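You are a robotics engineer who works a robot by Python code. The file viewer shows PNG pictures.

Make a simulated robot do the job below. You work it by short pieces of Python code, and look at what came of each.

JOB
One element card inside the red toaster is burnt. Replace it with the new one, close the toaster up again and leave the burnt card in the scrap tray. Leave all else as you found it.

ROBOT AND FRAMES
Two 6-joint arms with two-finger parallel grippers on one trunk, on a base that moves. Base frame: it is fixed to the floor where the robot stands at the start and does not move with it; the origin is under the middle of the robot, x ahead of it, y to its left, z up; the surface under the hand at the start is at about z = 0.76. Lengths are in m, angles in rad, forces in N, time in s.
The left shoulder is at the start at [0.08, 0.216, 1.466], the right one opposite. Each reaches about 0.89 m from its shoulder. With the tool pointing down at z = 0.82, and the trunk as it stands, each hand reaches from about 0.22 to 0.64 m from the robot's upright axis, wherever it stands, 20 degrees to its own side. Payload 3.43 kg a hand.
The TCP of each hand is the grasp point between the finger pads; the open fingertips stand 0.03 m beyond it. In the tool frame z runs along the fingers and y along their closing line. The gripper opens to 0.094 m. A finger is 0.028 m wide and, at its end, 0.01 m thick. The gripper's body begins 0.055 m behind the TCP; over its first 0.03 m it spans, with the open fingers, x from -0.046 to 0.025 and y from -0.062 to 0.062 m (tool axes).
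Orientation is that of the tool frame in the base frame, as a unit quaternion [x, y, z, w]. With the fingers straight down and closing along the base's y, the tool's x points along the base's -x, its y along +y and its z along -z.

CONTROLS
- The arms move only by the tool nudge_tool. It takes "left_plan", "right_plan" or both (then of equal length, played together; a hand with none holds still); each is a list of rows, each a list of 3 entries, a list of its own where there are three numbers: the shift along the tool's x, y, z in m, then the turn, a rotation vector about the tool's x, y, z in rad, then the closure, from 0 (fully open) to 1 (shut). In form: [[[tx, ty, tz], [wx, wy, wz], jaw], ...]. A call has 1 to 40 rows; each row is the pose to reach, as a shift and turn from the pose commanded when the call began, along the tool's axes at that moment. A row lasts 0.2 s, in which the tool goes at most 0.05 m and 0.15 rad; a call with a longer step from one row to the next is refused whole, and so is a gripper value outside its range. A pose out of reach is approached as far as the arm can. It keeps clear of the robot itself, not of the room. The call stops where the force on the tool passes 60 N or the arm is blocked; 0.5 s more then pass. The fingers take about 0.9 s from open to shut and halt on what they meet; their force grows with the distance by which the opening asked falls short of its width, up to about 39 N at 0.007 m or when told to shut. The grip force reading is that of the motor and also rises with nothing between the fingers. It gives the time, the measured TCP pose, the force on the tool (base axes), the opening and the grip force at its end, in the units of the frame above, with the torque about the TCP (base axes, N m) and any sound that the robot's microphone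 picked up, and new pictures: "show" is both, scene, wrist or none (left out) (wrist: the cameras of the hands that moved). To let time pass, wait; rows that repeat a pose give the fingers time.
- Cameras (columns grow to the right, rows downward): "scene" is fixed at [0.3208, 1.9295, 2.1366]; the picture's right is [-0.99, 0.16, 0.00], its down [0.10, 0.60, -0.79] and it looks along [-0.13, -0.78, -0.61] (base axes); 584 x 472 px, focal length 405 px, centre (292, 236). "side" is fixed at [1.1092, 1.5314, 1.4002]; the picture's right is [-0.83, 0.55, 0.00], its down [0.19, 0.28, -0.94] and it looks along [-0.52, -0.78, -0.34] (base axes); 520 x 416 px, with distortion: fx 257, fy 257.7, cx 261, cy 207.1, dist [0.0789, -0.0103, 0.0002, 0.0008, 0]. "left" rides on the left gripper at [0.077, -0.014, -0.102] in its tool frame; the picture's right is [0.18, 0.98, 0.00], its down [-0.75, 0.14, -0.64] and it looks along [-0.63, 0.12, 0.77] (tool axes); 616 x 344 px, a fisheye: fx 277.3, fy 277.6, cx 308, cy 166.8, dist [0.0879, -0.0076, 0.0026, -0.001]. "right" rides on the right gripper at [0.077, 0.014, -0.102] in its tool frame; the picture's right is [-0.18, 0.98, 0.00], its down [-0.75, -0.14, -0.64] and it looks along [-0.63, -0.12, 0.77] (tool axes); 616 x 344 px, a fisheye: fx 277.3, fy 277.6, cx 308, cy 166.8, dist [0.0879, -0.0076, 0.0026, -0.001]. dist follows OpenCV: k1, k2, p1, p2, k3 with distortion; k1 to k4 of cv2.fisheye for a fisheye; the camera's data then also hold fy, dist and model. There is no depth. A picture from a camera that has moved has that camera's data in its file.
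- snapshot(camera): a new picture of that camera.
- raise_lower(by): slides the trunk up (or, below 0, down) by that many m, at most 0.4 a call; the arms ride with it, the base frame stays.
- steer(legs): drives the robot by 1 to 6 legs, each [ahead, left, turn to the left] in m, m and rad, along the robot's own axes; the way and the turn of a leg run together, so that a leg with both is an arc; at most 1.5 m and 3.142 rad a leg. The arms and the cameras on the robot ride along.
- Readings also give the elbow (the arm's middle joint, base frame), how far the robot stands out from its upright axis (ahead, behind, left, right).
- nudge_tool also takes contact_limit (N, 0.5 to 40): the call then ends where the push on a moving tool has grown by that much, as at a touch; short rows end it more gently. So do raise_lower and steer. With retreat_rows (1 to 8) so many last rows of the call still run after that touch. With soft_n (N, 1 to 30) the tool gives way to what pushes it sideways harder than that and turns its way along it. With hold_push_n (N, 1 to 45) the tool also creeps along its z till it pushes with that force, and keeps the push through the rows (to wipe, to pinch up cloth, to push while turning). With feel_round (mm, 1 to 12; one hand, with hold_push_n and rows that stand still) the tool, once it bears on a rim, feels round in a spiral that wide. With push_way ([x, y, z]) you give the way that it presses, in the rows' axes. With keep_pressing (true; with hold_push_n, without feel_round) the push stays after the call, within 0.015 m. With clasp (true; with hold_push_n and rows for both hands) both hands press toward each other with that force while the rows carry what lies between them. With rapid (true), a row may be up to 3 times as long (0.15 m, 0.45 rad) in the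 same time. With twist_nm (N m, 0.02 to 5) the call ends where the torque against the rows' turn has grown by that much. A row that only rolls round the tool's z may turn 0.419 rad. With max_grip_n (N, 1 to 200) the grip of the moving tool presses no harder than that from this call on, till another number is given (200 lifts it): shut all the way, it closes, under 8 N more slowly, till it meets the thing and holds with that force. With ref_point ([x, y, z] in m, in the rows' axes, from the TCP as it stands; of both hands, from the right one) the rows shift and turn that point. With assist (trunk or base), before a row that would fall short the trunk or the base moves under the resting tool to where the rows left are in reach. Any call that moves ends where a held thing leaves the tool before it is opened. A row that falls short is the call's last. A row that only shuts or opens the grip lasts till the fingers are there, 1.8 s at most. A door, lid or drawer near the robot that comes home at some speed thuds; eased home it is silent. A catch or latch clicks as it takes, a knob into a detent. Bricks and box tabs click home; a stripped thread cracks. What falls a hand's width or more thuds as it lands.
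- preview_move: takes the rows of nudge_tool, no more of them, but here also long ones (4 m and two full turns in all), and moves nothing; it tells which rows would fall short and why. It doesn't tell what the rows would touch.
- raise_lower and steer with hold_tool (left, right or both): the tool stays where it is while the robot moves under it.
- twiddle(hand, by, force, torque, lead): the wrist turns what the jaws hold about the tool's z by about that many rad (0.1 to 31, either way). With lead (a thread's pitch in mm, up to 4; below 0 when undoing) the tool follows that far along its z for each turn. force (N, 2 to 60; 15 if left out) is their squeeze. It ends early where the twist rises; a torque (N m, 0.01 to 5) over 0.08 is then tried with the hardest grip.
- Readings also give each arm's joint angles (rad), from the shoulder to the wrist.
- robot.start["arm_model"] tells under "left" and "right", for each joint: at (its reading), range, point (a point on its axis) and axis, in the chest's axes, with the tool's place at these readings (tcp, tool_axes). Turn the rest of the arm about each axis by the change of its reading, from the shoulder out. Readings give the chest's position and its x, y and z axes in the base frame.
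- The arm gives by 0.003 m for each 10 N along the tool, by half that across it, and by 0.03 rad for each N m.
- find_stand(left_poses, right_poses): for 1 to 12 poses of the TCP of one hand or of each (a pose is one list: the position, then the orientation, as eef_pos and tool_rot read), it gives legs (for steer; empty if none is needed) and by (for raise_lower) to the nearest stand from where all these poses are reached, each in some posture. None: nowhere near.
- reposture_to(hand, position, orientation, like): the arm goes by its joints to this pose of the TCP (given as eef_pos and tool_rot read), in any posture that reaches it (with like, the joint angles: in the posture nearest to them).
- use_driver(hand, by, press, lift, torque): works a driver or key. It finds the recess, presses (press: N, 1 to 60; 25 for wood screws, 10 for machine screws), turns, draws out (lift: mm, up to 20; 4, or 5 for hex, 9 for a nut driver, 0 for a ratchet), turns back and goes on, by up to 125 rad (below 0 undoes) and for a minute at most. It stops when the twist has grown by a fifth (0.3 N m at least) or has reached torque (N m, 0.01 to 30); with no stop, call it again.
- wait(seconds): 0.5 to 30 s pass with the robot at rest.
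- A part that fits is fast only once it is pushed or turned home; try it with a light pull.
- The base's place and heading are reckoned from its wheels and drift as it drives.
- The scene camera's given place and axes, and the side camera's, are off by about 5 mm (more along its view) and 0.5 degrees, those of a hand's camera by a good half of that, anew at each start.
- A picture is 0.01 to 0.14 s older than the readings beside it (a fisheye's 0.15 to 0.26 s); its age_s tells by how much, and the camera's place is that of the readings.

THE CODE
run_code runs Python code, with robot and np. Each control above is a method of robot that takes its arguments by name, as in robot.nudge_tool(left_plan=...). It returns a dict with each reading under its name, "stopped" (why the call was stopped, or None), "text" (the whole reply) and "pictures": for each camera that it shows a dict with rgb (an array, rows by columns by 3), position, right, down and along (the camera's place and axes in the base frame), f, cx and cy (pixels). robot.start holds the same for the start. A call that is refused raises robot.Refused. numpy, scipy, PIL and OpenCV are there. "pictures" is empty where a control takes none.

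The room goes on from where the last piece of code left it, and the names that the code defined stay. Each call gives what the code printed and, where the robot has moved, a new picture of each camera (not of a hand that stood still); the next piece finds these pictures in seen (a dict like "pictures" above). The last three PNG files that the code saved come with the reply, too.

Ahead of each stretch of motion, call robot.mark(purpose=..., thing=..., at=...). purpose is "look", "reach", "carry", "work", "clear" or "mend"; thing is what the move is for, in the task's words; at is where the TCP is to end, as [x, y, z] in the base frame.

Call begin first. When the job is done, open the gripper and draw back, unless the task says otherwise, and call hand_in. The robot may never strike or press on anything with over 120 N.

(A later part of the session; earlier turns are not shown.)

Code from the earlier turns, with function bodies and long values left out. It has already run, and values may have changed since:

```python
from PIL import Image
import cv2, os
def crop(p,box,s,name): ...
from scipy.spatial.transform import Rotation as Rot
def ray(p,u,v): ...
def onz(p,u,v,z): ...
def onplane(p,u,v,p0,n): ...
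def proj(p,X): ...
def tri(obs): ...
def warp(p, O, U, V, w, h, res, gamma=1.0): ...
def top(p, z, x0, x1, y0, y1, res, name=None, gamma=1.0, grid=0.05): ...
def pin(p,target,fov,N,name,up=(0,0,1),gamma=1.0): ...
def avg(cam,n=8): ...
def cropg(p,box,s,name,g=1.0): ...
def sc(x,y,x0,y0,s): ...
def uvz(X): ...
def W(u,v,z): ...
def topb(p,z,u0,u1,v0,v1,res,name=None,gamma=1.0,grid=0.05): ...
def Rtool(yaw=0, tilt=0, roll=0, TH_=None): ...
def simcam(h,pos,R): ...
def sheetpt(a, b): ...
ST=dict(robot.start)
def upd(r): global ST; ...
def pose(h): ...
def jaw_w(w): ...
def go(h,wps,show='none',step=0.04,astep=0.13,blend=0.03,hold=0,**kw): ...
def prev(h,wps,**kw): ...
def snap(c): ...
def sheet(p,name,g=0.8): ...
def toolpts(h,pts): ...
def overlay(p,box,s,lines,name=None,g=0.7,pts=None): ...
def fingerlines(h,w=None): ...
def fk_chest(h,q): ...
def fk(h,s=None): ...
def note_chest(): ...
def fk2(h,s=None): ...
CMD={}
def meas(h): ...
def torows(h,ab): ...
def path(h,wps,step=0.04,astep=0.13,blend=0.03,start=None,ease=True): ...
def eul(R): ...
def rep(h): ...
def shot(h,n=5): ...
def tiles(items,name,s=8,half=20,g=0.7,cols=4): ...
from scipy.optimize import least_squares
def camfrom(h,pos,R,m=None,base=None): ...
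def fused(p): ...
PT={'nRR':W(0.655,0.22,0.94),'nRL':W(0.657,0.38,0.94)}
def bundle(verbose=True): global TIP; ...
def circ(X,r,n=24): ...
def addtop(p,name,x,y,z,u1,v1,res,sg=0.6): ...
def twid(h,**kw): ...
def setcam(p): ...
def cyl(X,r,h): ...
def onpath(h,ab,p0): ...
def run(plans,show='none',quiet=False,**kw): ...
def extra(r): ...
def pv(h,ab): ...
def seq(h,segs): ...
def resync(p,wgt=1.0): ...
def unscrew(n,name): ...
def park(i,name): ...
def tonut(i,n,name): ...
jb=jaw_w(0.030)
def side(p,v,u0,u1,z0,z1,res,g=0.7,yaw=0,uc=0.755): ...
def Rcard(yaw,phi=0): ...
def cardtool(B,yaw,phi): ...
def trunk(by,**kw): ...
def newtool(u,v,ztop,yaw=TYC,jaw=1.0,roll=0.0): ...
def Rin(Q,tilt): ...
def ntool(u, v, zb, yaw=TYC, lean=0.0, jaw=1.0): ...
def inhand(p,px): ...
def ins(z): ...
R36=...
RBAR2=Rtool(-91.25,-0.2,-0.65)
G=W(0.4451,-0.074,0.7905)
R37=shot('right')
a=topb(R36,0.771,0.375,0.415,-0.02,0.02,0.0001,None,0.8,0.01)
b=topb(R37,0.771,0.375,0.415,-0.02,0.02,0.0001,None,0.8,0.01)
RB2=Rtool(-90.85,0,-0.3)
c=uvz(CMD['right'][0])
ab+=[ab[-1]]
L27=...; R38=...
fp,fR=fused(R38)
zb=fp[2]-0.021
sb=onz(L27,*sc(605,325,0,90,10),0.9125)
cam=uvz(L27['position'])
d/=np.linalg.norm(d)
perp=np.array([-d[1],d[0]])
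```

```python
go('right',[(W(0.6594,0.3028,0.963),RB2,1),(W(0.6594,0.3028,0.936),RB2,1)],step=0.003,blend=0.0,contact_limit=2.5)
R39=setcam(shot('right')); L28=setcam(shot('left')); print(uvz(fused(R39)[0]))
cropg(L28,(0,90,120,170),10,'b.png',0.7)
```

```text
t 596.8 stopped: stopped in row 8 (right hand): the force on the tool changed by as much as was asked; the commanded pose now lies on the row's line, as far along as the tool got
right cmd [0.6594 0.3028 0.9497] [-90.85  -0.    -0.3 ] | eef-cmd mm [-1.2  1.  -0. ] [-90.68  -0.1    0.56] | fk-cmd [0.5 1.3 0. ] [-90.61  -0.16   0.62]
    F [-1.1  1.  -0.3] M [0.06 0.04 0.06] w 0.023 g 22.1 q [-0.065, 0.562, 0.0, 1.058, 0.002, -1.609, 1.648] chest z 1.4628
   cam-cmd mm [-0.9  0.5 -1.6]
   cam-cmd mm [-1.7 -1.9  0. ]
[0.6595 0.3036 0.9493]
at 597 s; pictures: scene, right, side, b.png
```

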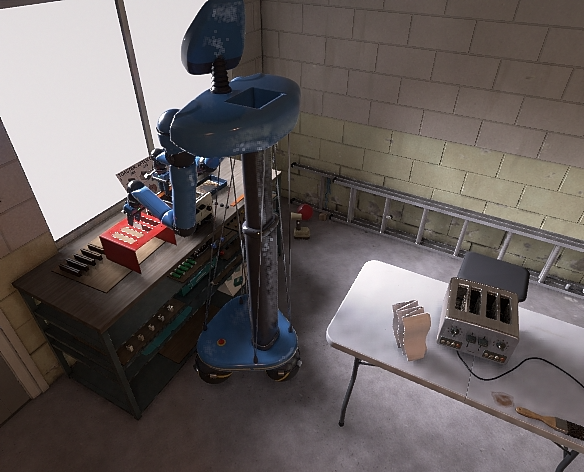

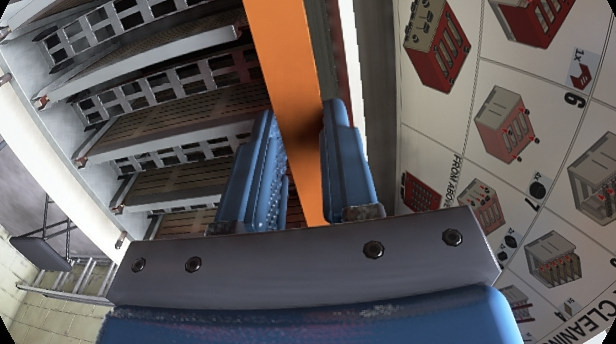

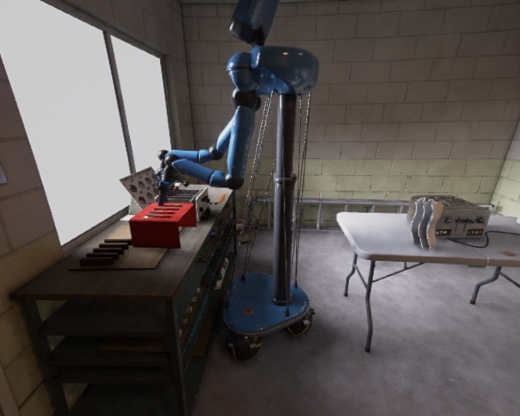

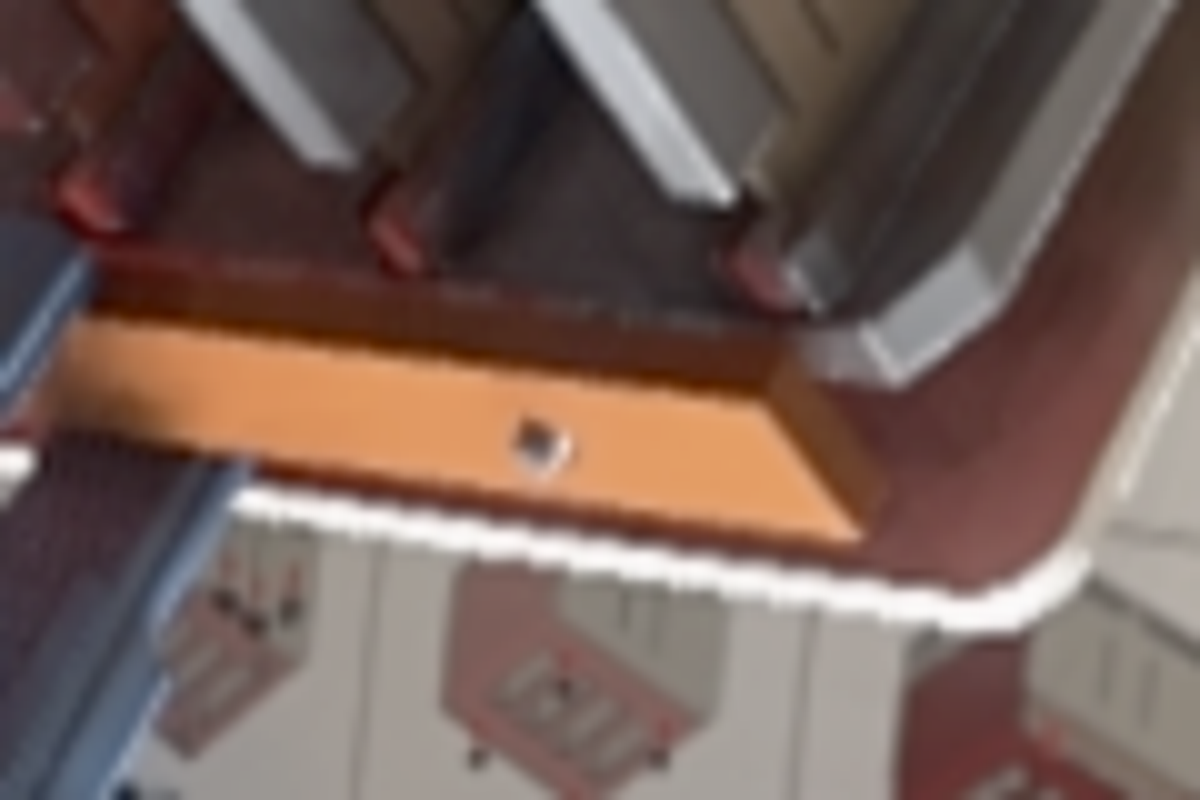

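```python
go('right',[(W(0.659,0.3030,0.936),RB2,1)],step=0.003,contact_limit=6)
R40=setcam(shot('right')); L29=setcam(shot('left')); print(uvz(fused(R40)[0]))
cropg(L29,(0,90,120,170),10,'b.png',0.7)
Image.fromarray(np.hstack([cropg(R37,(200,0,420,240),3,None,0.7),cropg(R40,(200,0,420,240),3,None,0.7)])).save('a.png')
```

```text
t 598.6 stopped: stopped in row 6 (right hand): the force on the tool changed by as much as was asked; the commanded pose now lies on the row's line, as far along as the tool got
right cmd [0.6592 0.3029 0.9412] [-90.85  -0.    -0.3 ] | eef-cmd mm [ 0.4  0.1 -0.6] [-90.68  -0.26   0.51] | fk-cmd [0.3 0.3 0.6] [-90.61  -0.21   0.5 ]
    F [-0.2  0.7  0.2] M [0.1  0.04 0.02] w 0.023 g 22.8 q [-0.063, 0.564, 0.0, 1.03, 0.003, -1.585, 1.646] chest z 1.4628
   cam-cmd mm [-1.4 -1.7  1. ]
   cam-cmd mm [-1.7 -2.   0. ]
[0.6593 0.3028 0.9415]
at 599 s; pictures: scene, right, side, b.png, a.png
```

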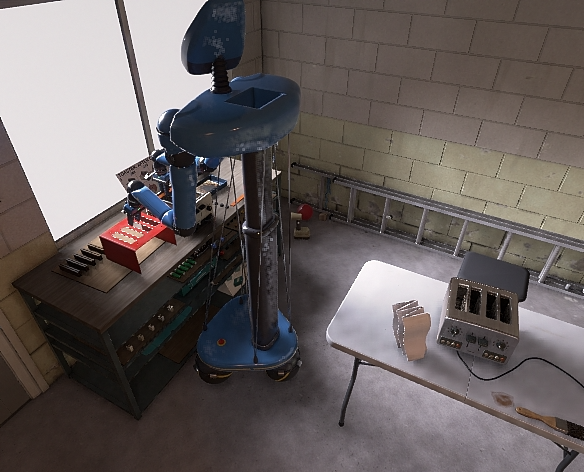

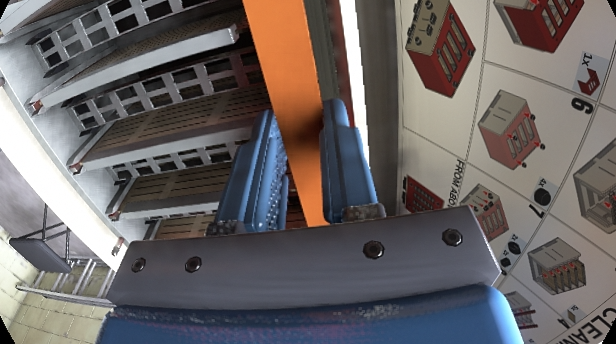

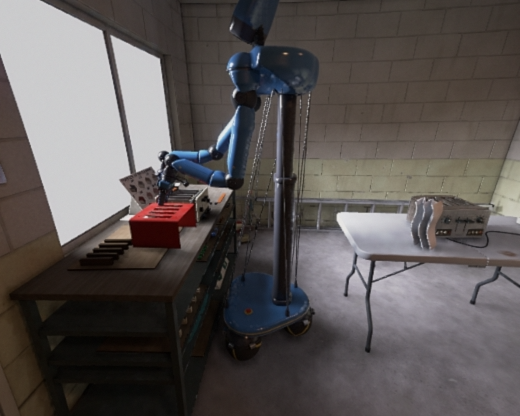

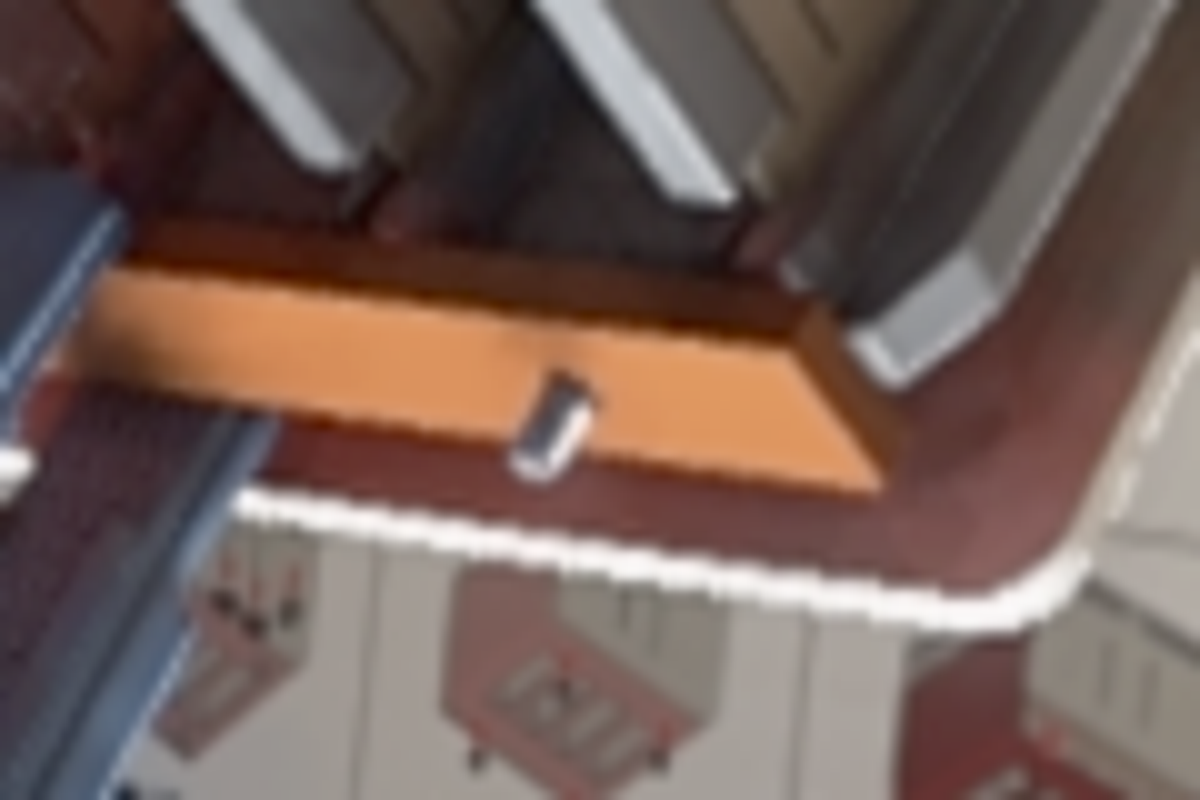

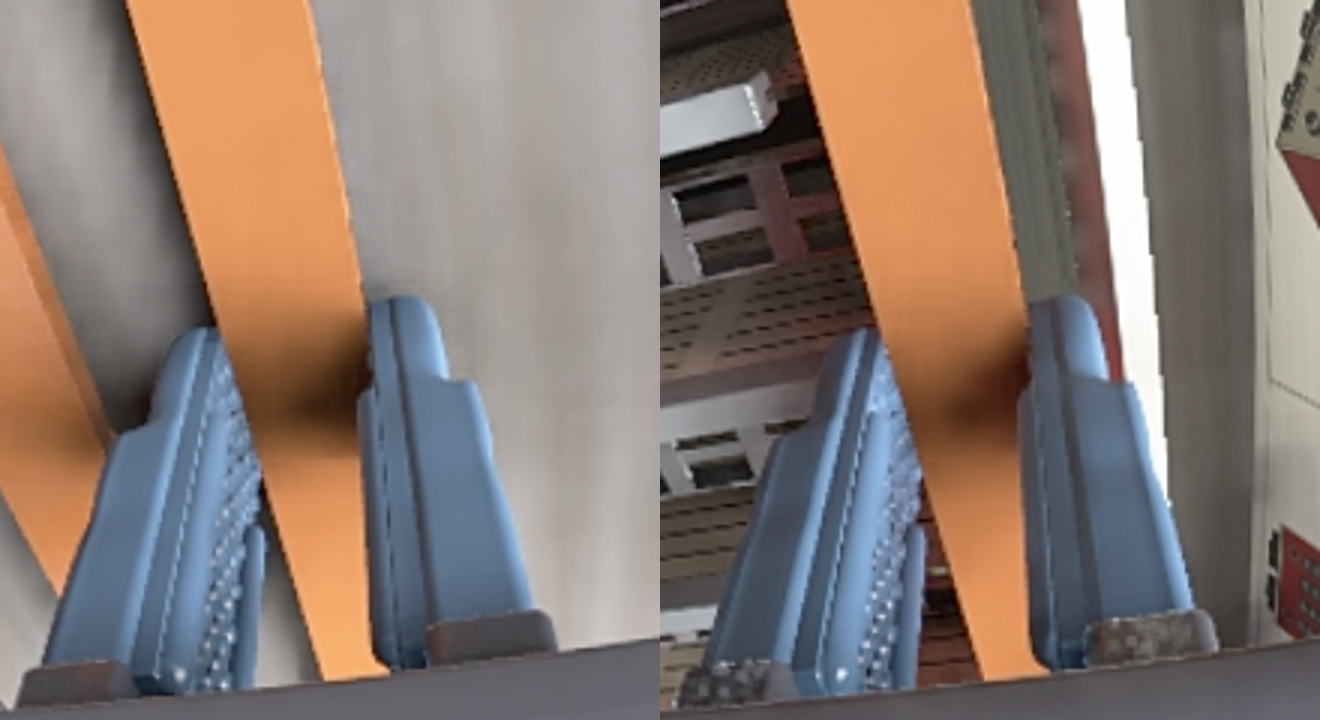

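```python
p,R=CMD['right']; jb2=jaw_w(0.029)
robot.mark(purpose='clear',thing='rear bar',at=(p+[0,0,0.04]).tolist())
run({'right':[(p,R,jb2)]+path('right',[(p+[0,0,0.04],R,jb2)],start=(p,R,jb2),step=0.02)})
R41=setcam(shot('right'))
topb(R41,0.921,0.62,0.70,0.17,0.37,0.00015,'b.png',0.8,0.01)
RBAR2=Rtool(-91.0,-0.1,-0.5)
ab=path('right',[(W(0.63,0.25,0.99),RBAR2,jb),(W(0.42,0.0,0.975),RBAR2,jb),(W(0.395,-0.075,0.90),RBAR2,jb),(W(0.395,-0.075,0.813),RBAR2,jb)],step=0.038,blend=0.025); ab+=[ab[-1]]
if pv('right',ab):
    robot.mark(purpose='reach',thing='front bar on the bench',at=W(0.395,-0.075,0.79).tolist())
    run({'right':ab})
    R42=shot('right'); resync(R42,0.7); setcam(R42)
    topb(R42,0.7705,0.35,0.45,-0.21,-0.01,0.00015,'a.png',0.8,0.01)
```

```text
t 600.1 stopped: None
right cmd [0.6592 0.3029 0.9812] [-90.85  -0.    -0.3 ] | eef-cmd mm [-1.3  1.4 -0.8] [-90.68  -0.31   0.67] | fk-cmd [-0.8  1.3 -0.7] [-90.65  -0.22   0.61]
    F [-0.4 -0.2 -0.1] M [0.02 0.   0.03] w 0.029 g 0.0 q [-0.065, 0.555, 0.0, 1.166, 0.003, -1.71, 1.649] chest z 1.4629
   cam-cmd mm [-3.2  1.1 -0.4]
preview 18 every row is in reach
t 603.9 stopped: None
right cmd [ 0.395 -0.075  0.813] [-91.   -0.1  -0.5] | eef-cmd mm [ 1.  -0.8 -5.9] [-91.14  -0.26   0.25] | fk-cmd [ 0.2  0.1 -4.5] [-91.12  -0.34   0.22]
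    F [ 0.2  0.6 -0.7] M [ 0.02  0.01 -0.04] w 0.029 g 0.1 q [0.89, 0.305, 0.0, 1.014, 0.007, -1.321, 0.7] chest z 1.4629
   cam-cmd mm [-0.6 -2.4 -5.9]
resync [ 0.5 -0.6 -5.3]
at 604 s; pictures: scene, right, side, b.png, a.png
```

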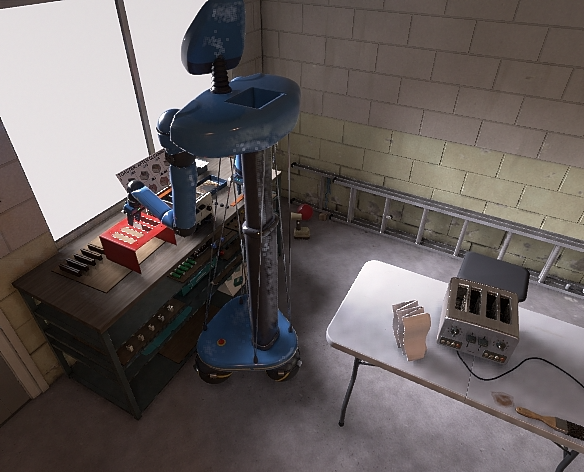

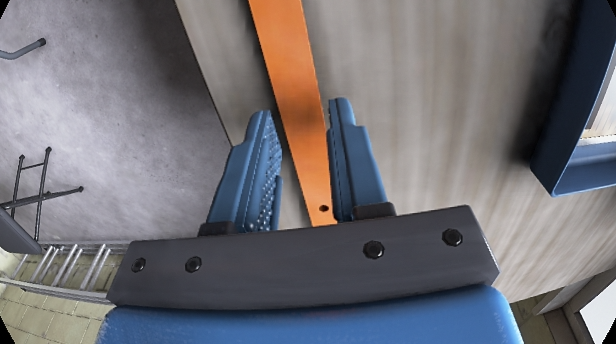

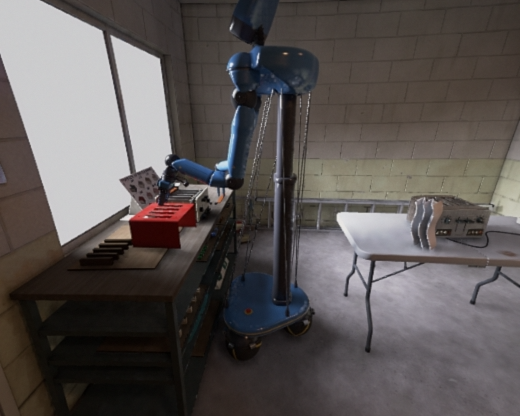

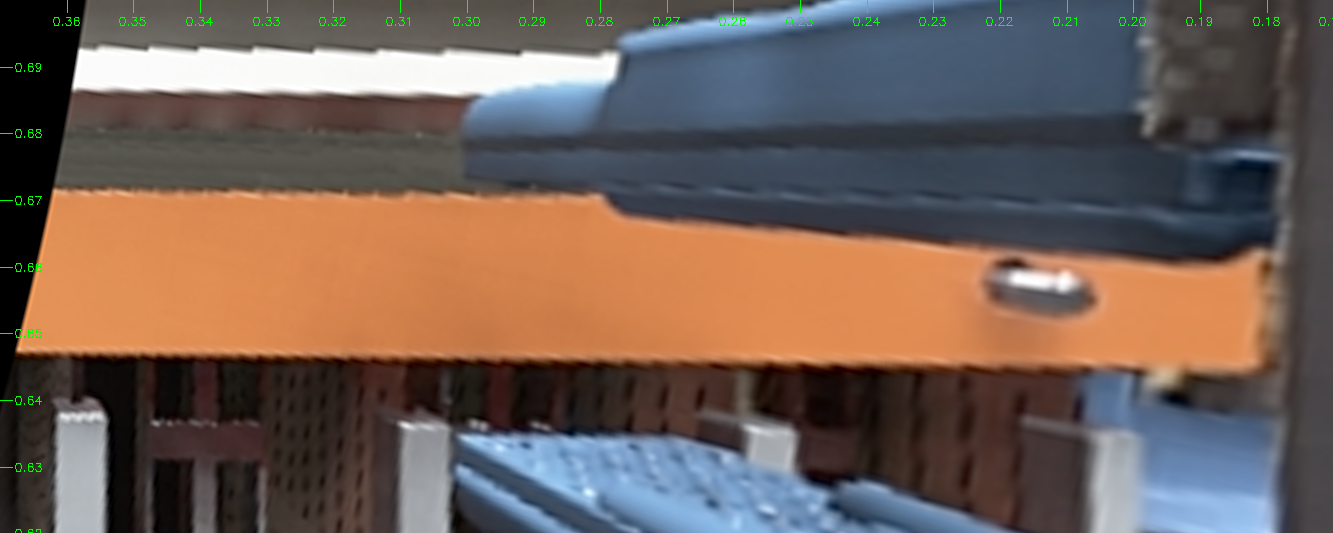

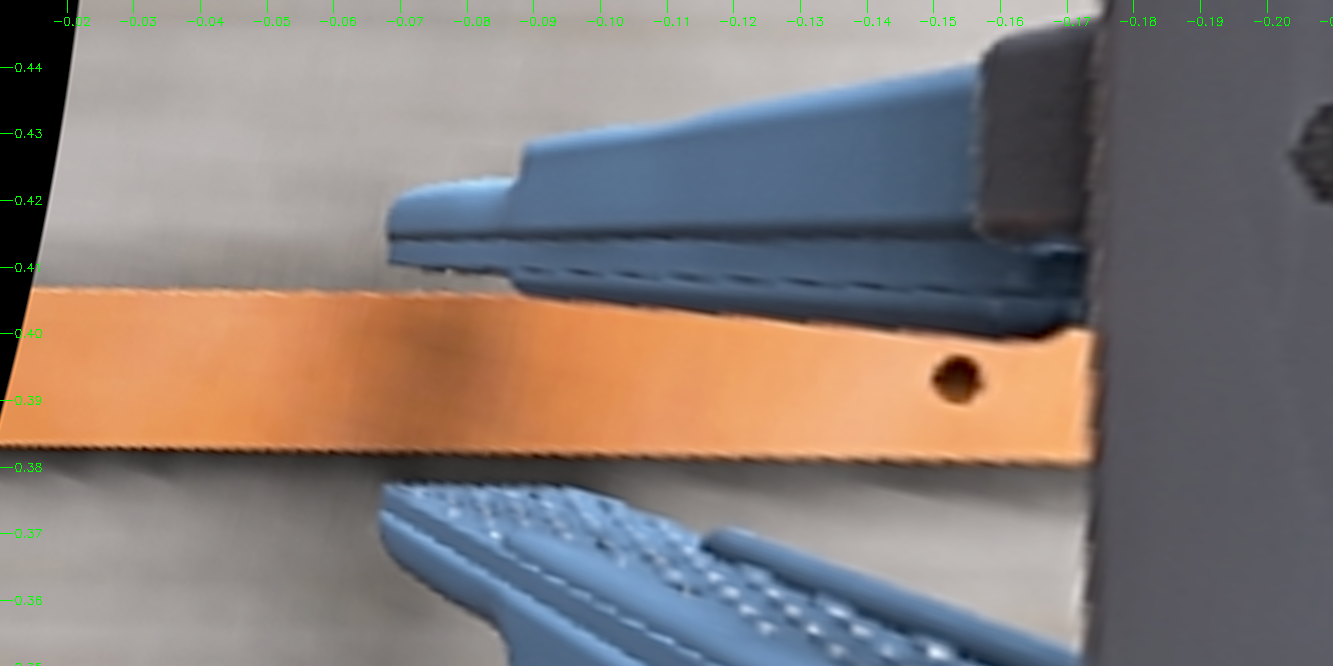

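```python
RBAR2=Rtool(-90.85,0.1,-0.6)
G=W(0.3941,-0.0757,0.7905)
go('right',[(G,RBAR2,jb)],step=0.005,contact_limit=3)
fp=meas('right')[0]; print(uvz(fp))
if abs(fp[2]-0.7908)<0.0018:
    run({'right':[(CMD['right'][0],RBAR2,1.0)]},max_grip_n=25)
R43=shot('right'); resync(R43,0.5); setcam(R43); print('grip pose',uvz(fused(R43)[0]),eul(fused(R43)[1]))
```

```text
t 605.4 stopped: None
right cmd [ 0.3941 -0.0757  0.7905] [-90.85   0.1   -0.6 ] | eef-cmd mm [-0.5  1.9  0.6] [-90.78  -0.15  -0.05] | fk-cmd [-0.4  2.5 -0.6] [-90.84  -0.17  -0.16]
    F [-0.1 -1.   0. ] M [ 0.03 -0.    0.02] w 0.029 g 0.1 q [0.887, 0.328, 0.0, 0.916, 0.0, -1.248, 0.7] chest z 1.4629
[ 0.3937 -0.0735  0.7905]
t 606.4 stopped: None
right cmd [ 0.3941 -0.0757  0.7905] [-90.85   0.1   -0.6 ] | eef-cmd mm [-0.1  1.7  0.5] [-90.78  -0.     0.  ] | fk-cmd [0.7 1.2 0.3] [-90.84   0.    -0.01]
    F [-0.2  0.9  2.1] M [ 0.01 -0.02 -0.02] w 0.0233 g 22.7 q [0.887, 0.33, 0.0, 0.916, 0.0, -1.246, 0.7] chest z 1.4629
   cam-cmd mm [-0.4  1.  -0.3]
resync [0.5 1.3 0.1]
grip pose [ 0.3945 -0.0746  0.7906] [-90.84   0.02  -0.13]
at 606 s; pictures: scene, right, side
```

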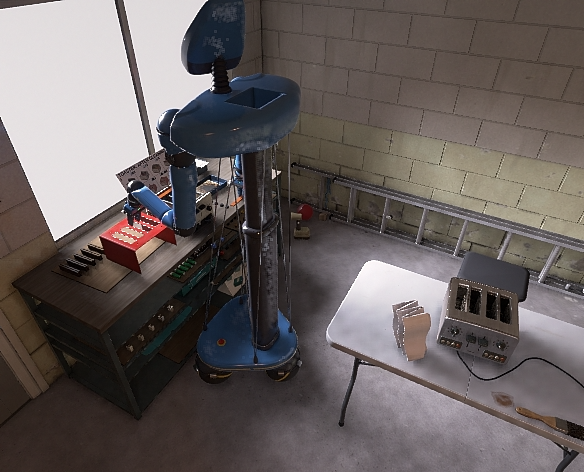

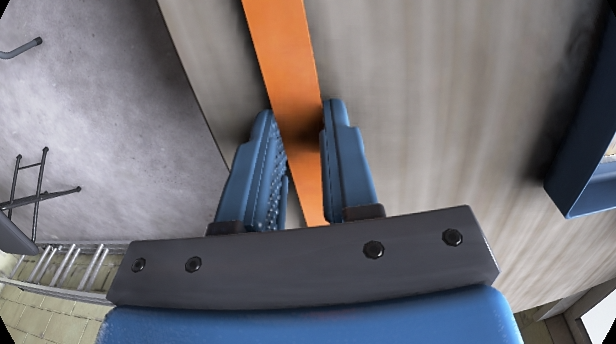

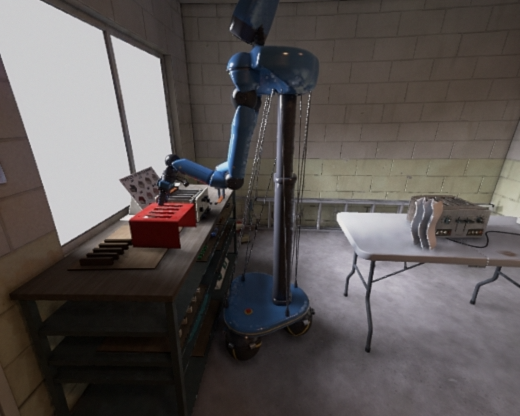

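```python
RB1=Rtool(-91.0,0.05,-0.6)
robot.mark(purpose='carry',thing='front bar back onto its studs',at=W(0.4736,0.3062,0.941).tolist())
c=uvz(CMD['right'][0])
ab=path('right',[(W(c[0],c[1],0.87),RB1,1),(W(0.42,-0.01,0.982),RB1,1),(W(0.47,0.29,0.982),RB1,1),(W(0.4736,0.3062,0.976),RB1,1),(W(0.4736,0.3062,0.965),RB1,1)],step=0.028,blend=0.012); ab+=[ab[-1]]*2
if pv('right',ab):
    run({'right':ab})
    R44=shot('right'); resync(R44,0.7); setcam(R44); fp,fR=fused(R44); print('tcp',uvz(fp),eul(fR))
    topb(R44,0.921,0.43,0.70,0.17,0.44,0.0002,'a.png',0.8,0.01)
    topb(R44,fp[2]-0.0202,0.44,0.51,0.19,0.40,0.00015,'b.png',0.8,0.01)
```

```text
preview 23 every row is in reach
t 611.1 stopped: None
right cmd [0.4736 0.3062 0.965 ] [-91.     0.05  -0.6 ] | eef-cmd mm [ 1.5 -0.7  1.8] [-90.78  -0.15  -0.05] | fk-cmd [ 0.5 -0.   2.6] [-90.84   0.    -0.  ]
    F [ 0.2 -1.5 -0.7] M [ 0.06 -0.02  0.03] w 0.0232 g 22.6 q [-0.106, 0.033, 0.0, 1.876, 0.0, -1.909, 1.693] chest z 1.4629
   cam-cmd mm [-1.1 -0.4  1.9]
resync [ 0.6 -0.3  2.1]
tcp [0.4741 0.306  0.967 ] [-90.87  -0.04  -0.15]
at 611 s; pictures: scene, right, side, a.png, b.png
```

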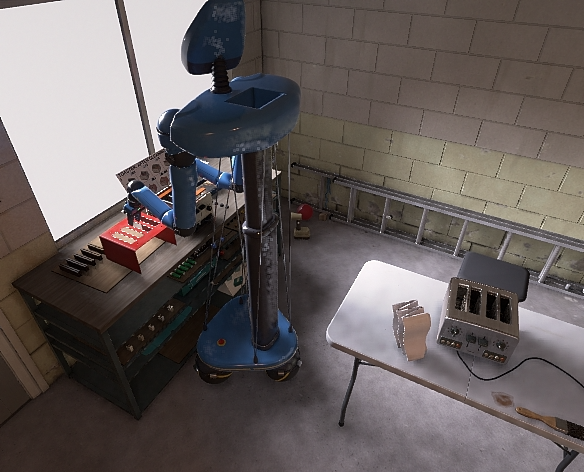

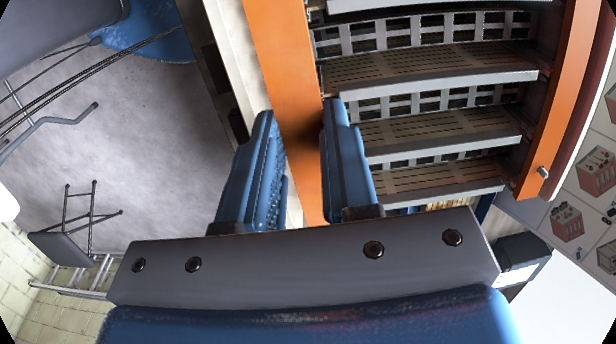

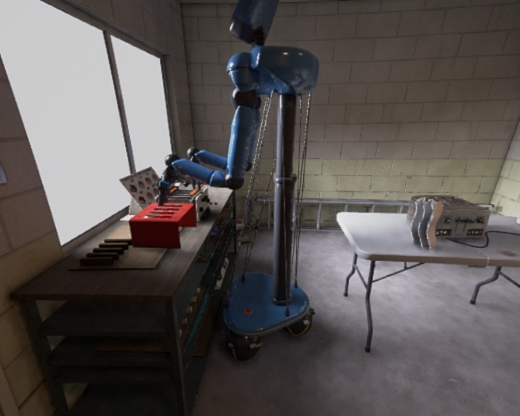

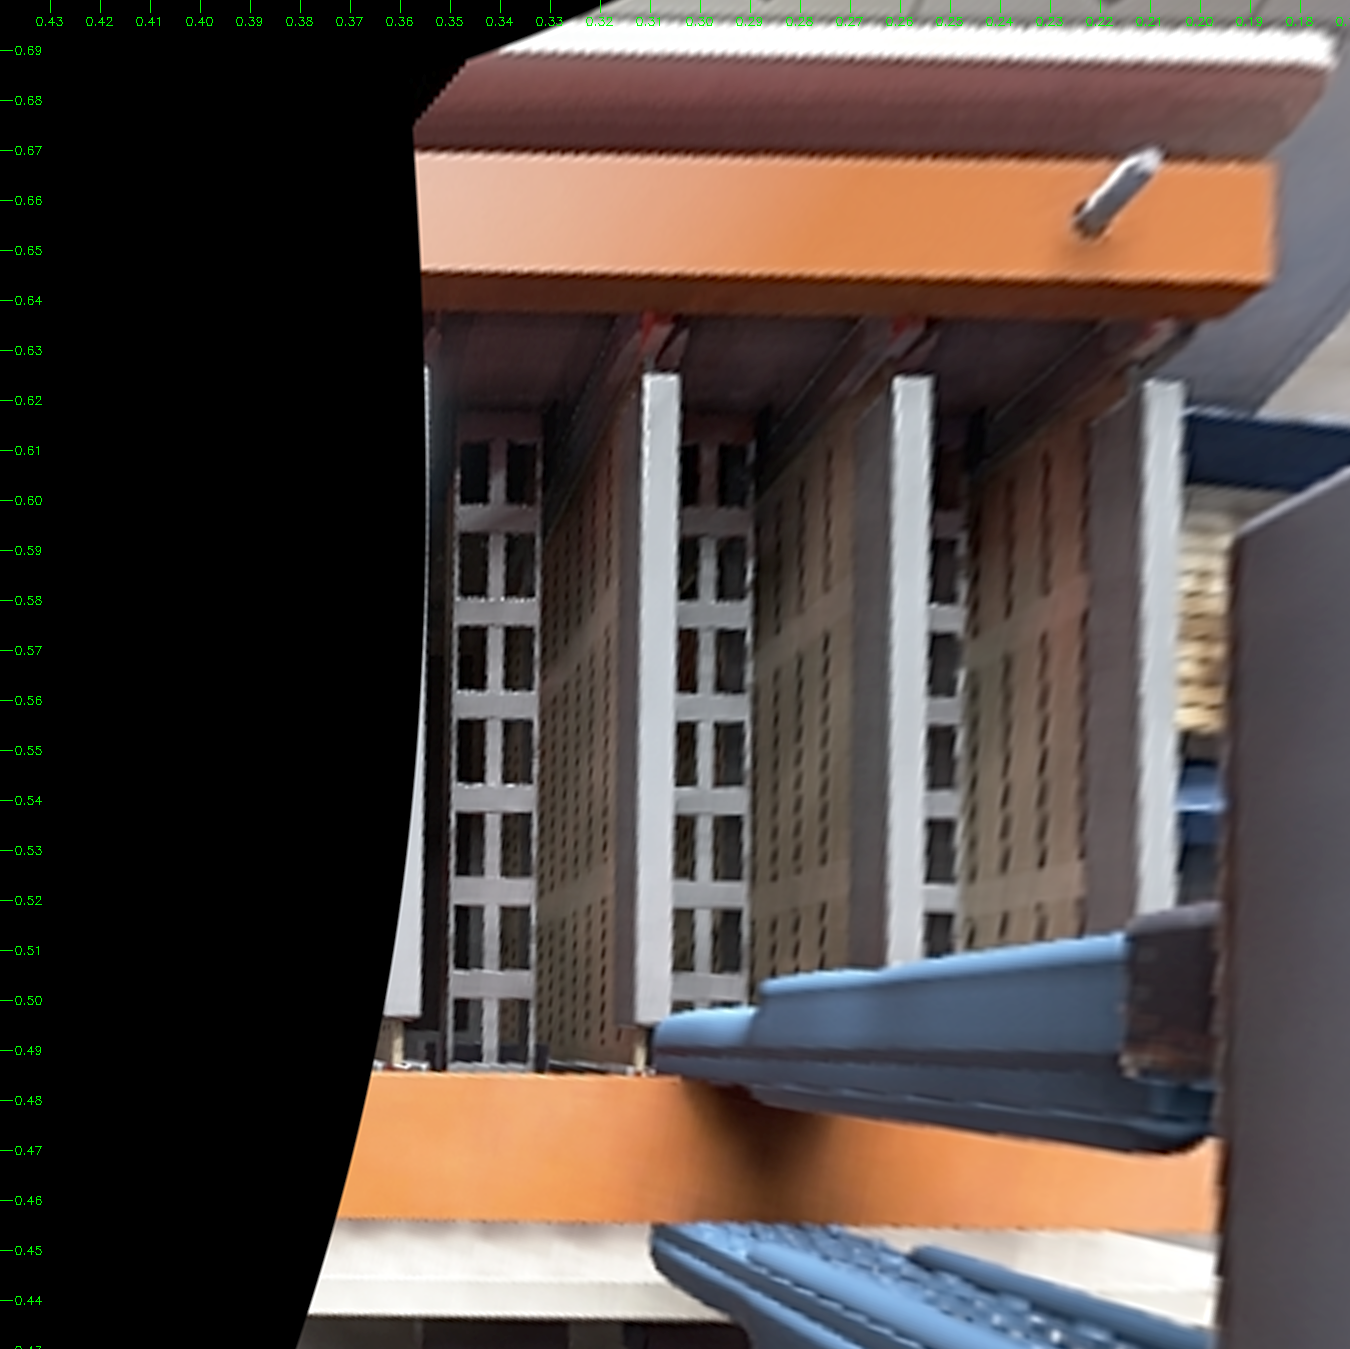

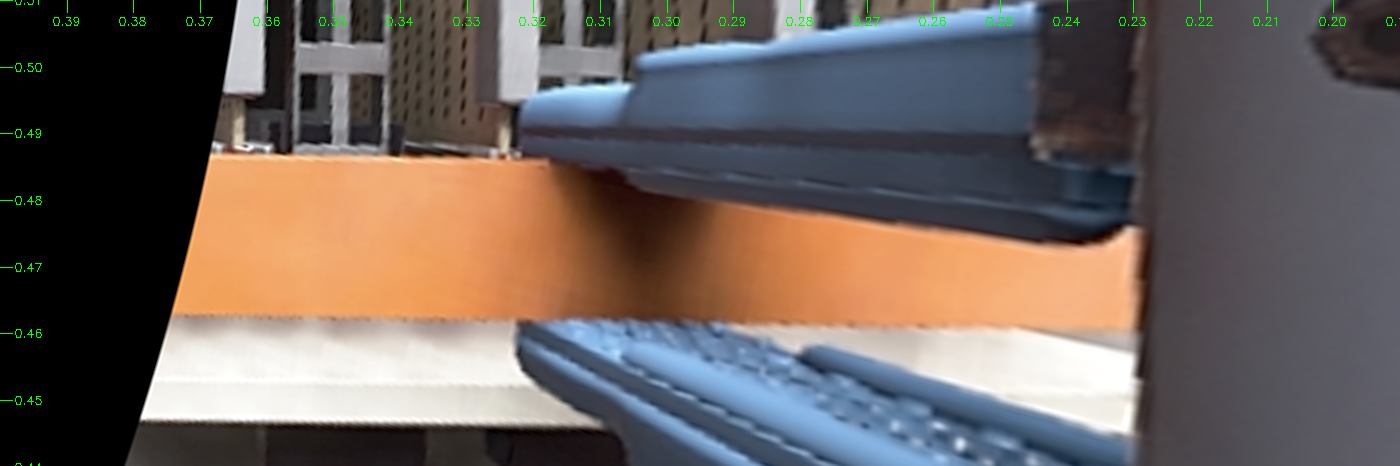

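```python
go('right',[(W(0.4730,0.3061,0.964),RB1,1),(W(0.4730,0.3061,0.936),RB1,1)],step=0.003,blend=0.0,contact_limit=4.5)
R45=setcam(shot('right')); print(uvz(fused(R45)[0]))
Image.fromarray(np.hstack([cropg(R44,(200,0,420,240),3,None,0.7),cropg(R45,(200,0,420,240),3,None,0.7)])).save('a.png')
```

```text
t 614.0 stopped: stopped in row 12 (right hand): the force on the tool changed by as much as was asked; the commanded pose now lies on the row's line, as far along as the tool got
right cmd [0.473  0.3061 0.9403] [-91.     0.05  -0.6 ] | eef-cmd mm [-0.2  1.3 -0.3] [-90.78  -0.     0.  ] | fk-cmd [-0.4  0.6  0.3] [-90.84   0.    -0.  ]
    F [ 0.1 -0.  -0.1] M [-0.07 -0.02 -0.03] w 0.0232 g 22.9 q [-0.108, 0.016, 0.0, 1.81, 0.0, -1.826, 1.695] chest z 1.4628
   cam-cmd mm [-1.8 -1.1  0. ]
[0.4726 0.3064 0.9403]
at 614 s; pictures: scene, right, side, a.png
```

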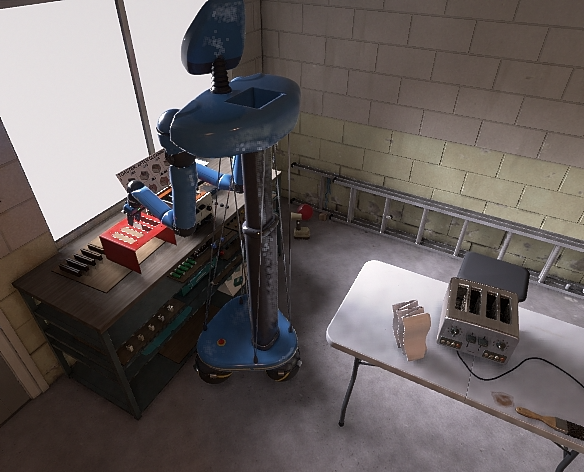

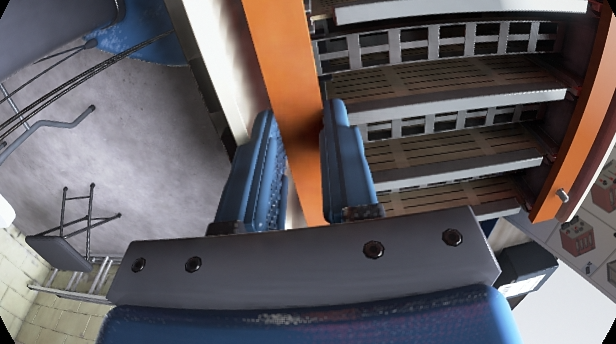

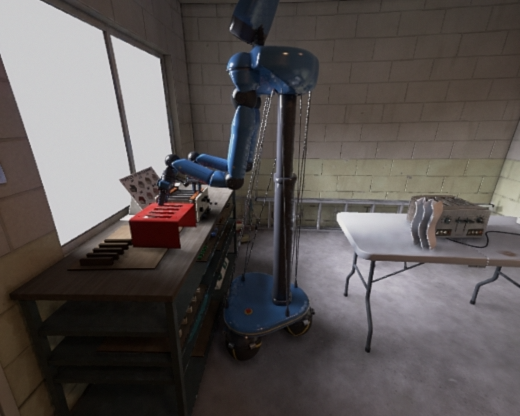

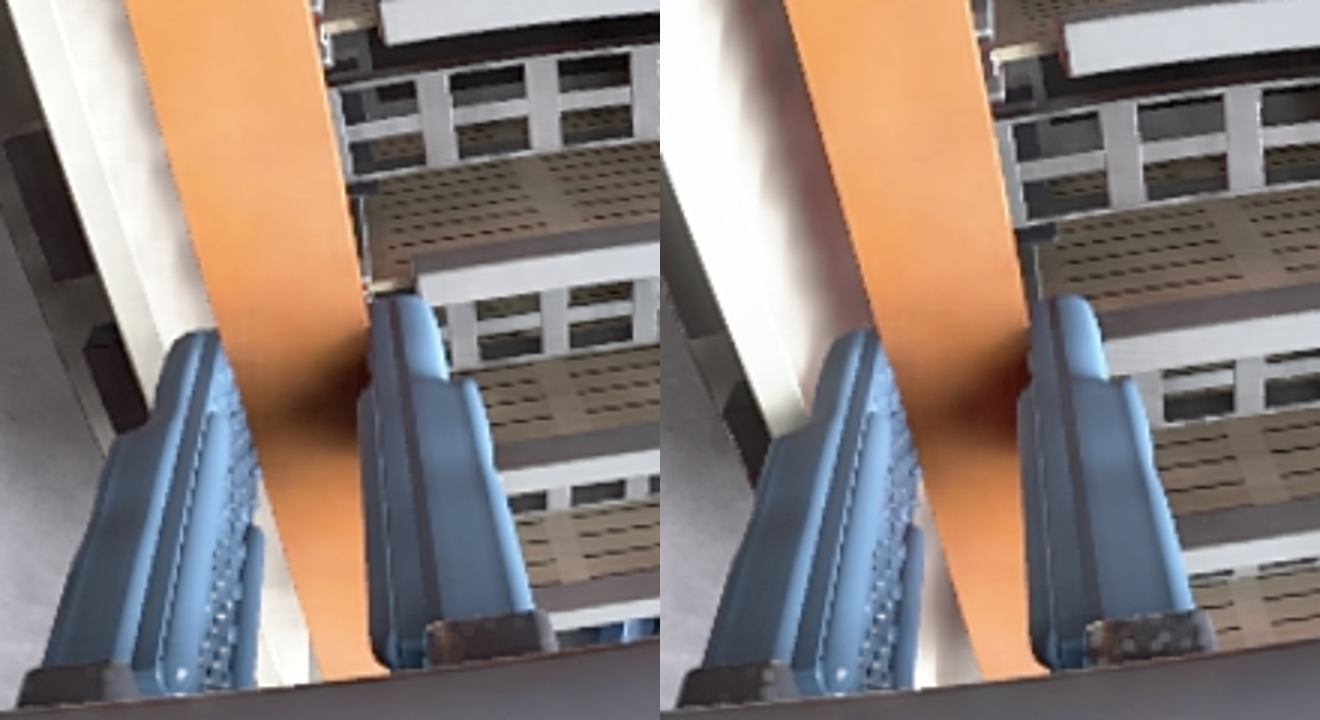

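```python
p,R=CMD['right']
robot.mark(purpose='clear',thing='front bar',at=W(0.58,0.09,0.97).tolist())
ab=[(p,R,jb2)]+path('right',[(p+[0,0,0.036],R,jb2)],start=(p,R,jb2),step=0.02)
ab+=path('right',[(W(0.52,0.16,0.99),Rtool(-10,8),jb),(W(0.56,0.10,0.985),Rtool(50,22),jb),(W(0.58,0.09,0.97),Rtool(89.3,36),jb)],start=ab[-1],astep=0.14)
if pv('right',ab):
    run({'right':ab+[ab[-1]]})
    R46=shot('right'); resync(R46,0.6); setcam(R46)
    topb(R46,0.921,0.42,0.72,0.14,0.46,0.0003,'a.png',0.8,0.02)
L30=setcam(shot('left'))
topb(L30,0.9197,0.47,0.70,0.49,0.79,0.00025,'b.png',0.8,0.01)
```

```text
preview 28 right hand would fall short: row 28 (row 28: joint 6 at its end (1 is at the shoulder); short by 0.002 m and 1.222 rad; another posture of the arm reaches the last pose; with assist the robot looks for a place from which the rows are in reach)
   cam-cmd mm [-1.7 -1.9  0. ]
at 614 s; pictures: scene, side, b.png
```

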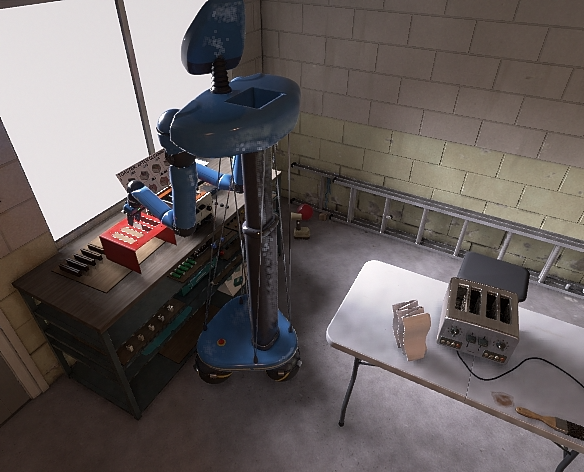

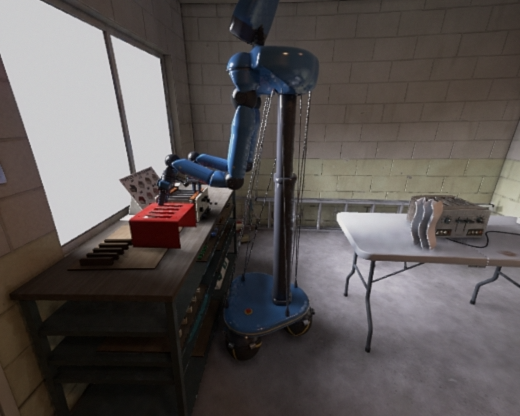

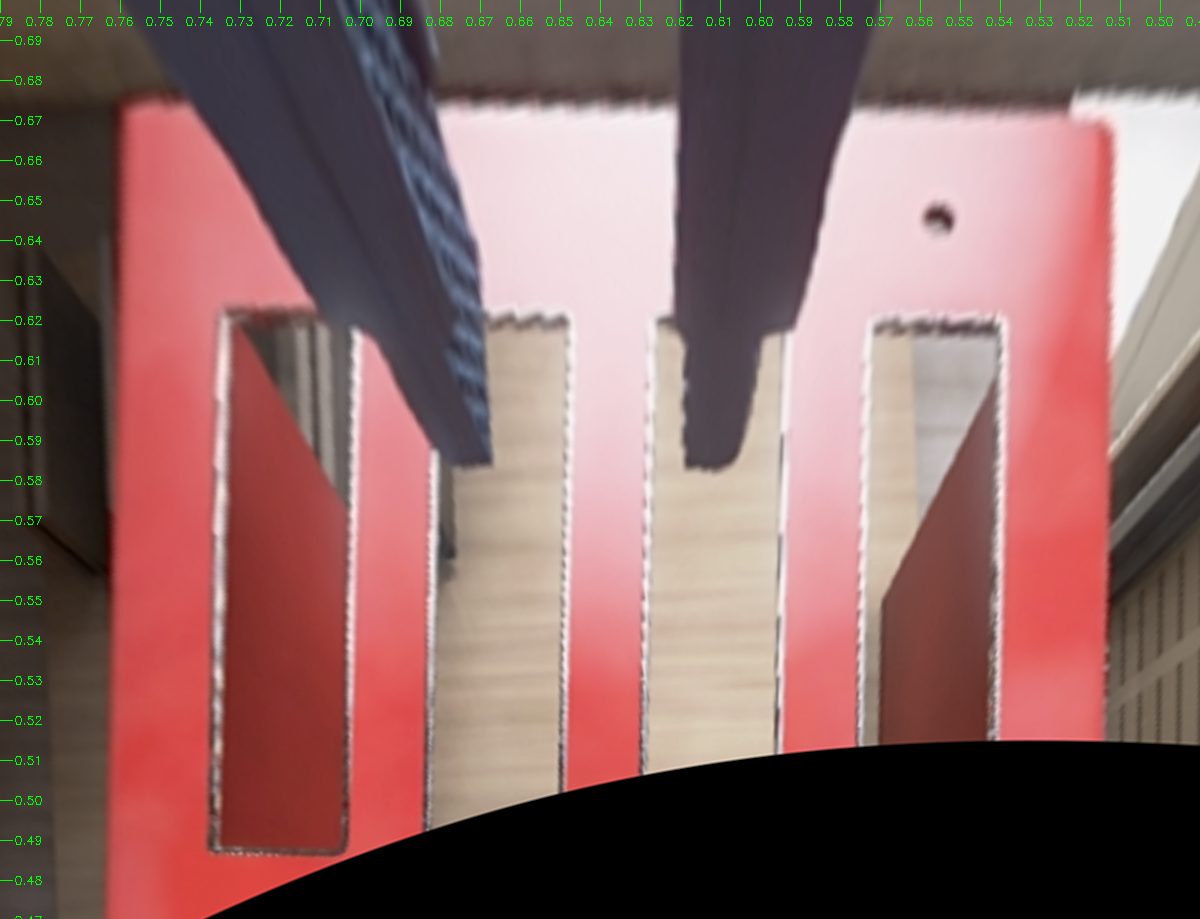

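```python
def ik(h,p,R,q0=None,cz=None):
    q0=np.array(ST[h+'_joint angles'] if q0 is None else q0,float); cz=ST['chest position'][2] if cz is None else cz; idx=[0,1,3,4,5,6]
    def f(x):
        q=q0.copy(); q[idx]=x; a,A=fk2(h,{h+'_joint angles':q,'chest position':[0,0,cz]})
        return np.concatenate([a-p,0.2*Rot.from_matrix(A.T@R).as_rotvec()])
    s=least_squares(f,q0[idx]); q=q0.copy(); q[idx]=s.x; return q.round(2),round(float(np.linalg.norm(s.fun)),4)
q0=[0.3,0.4,0,1.1,0,-1.7,-1.8]; ims=[]
for (u,v,z,y,t) in [(0.58,0.09,0.97,89,36),(0.60,0.09,0.94,85,30),(0.60,0.08,0.92,85,35),(0.56,0.08,0.95,70,30)]:
    print((u,v,z,y,t),ik('right',W(u,v,z),Rtool(y,t),q0))
    p=camfrom('right',W(u,v,z),Rtool(y,t)); im=R42['rgb'].copy()
    for uu in (0.4465,0.686):
        cv2.polylines(im,[proj(p,np.array([W(uu,0.173,zz) for zz in np.linspace(.78,1.08,20)])).astype(np.int32)],False,(0,255,0),1)
    cv2.polylines(im,[proj(p,np.array([W(uu,0.173,0.925) for uu in np.linspace(.4465,.686,20)])).astype(np.int32)],False,(255,255,0),1)
    ims.append(im)
Image.fromarray(np.vstack([np.hstack(ims[:2]),np.hstack(ims[2:])])).save('a.png')
```

```text
(0.58, 0.09, 0.97, 89, 36) (array([ 0.57,  0.6 ,  0.  ,  0.94,  0.55, -1.86, -2.05]), 0.0)
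(0.6, 0.09, 0.94, 85, 30) (array([ 0.53,  0.62,  0.  ,  0.84,  0.47, -1.69, -2.01]), 0.0)
(0.6, 0.08, 0.92, 85, 35) (array([ 0.57,  0.75,  0.  ,  0.5 ,  0.53, -1.57, -2.14]), 0.0)
(0.56, 0.08, 0.95, 70, 30) (array([ 0.61,  0.41,  0.  ,  1.22,  0.51, -1.75, -1.76]), 0.0)
at 614 s; pictures: a.png
```

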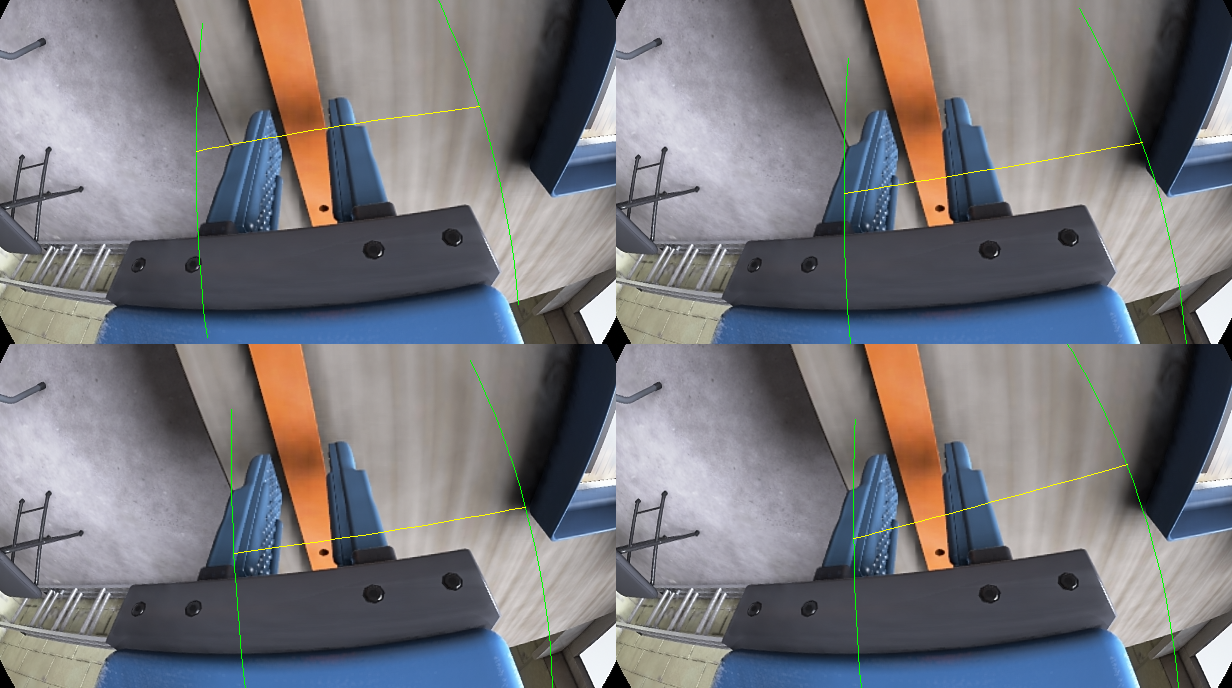

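```python
def torows(h,ab):
    p0,R0=CMD[h]; out=[]; last=np.zeros(3)
    for p,R,j in ab:
        rv=Rot.from_matrix(R0.T@R).as_rotvec(); n=np.linalg.norm(rv)
        if n>1e-6:
            alt=rv*(n-2*np.pi)/n
            if np.linalg.norm(alt-last)<np.linalg.norm(rv-last): rv=alt
        last=rv; out.append([(R0.T@(p-p0)).tolist(),rv.tolist(),float(np.clip(j,0,1))])
    return out
p,R=CMD['right']
ab=[(p,R,jb2)]+path('right',[(p+[0,0,0.036],R,jb2)],start=(p,R,jb2),step=0.02)
ab+=path('right',[(W(0.52,0.16,0.99),Rtool(-10,8),jb2),(W(0.56,0.10,0.98),Rtool(50,22),jb2),(W(0.57,0.09,0.965),Rtool(87,33),jb2)],start=ab[-1],astep=0.14)
if pv('right',ab):
    robot.mark(purpose='clear',thing='front bar',at=W(0.57,0.09,0.965).tolist())
    run({'right':ab+[ab[-1]]})
    R46=shot('right'); resync(R46,0.6); setcam(R46)
    topb(R46,0.921,0.42,0.72,0.14,0.46,0.0003,'a.png',0.8,0.02)
```

```text
preview 28 every row is in reach
t 620.1 stopped: None
right cmd [0.57  0.09  0.965] [87. 33.  0.] | eef-cmd mm [-2.8 -1.  -0.4] [87.36 33.06 -0.82] | fk-cmd [-2.6  0.9  0.4] [87.34 33.04 -0.58]
    F [-0.3  0.4  0.5] M [0.01 0.03 0.03] w 0.0291 g 0.0 q [0.576, 0.518, 0.0, 1.077, 0.52, -1.861, -2.012] chest z 1.4629
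   cam-cmd mm [-3.1 -1.3  0.2]
resync [-2.6 -0.1  0.2]
at 620 s; pictures: scene, right, side, a.png
```

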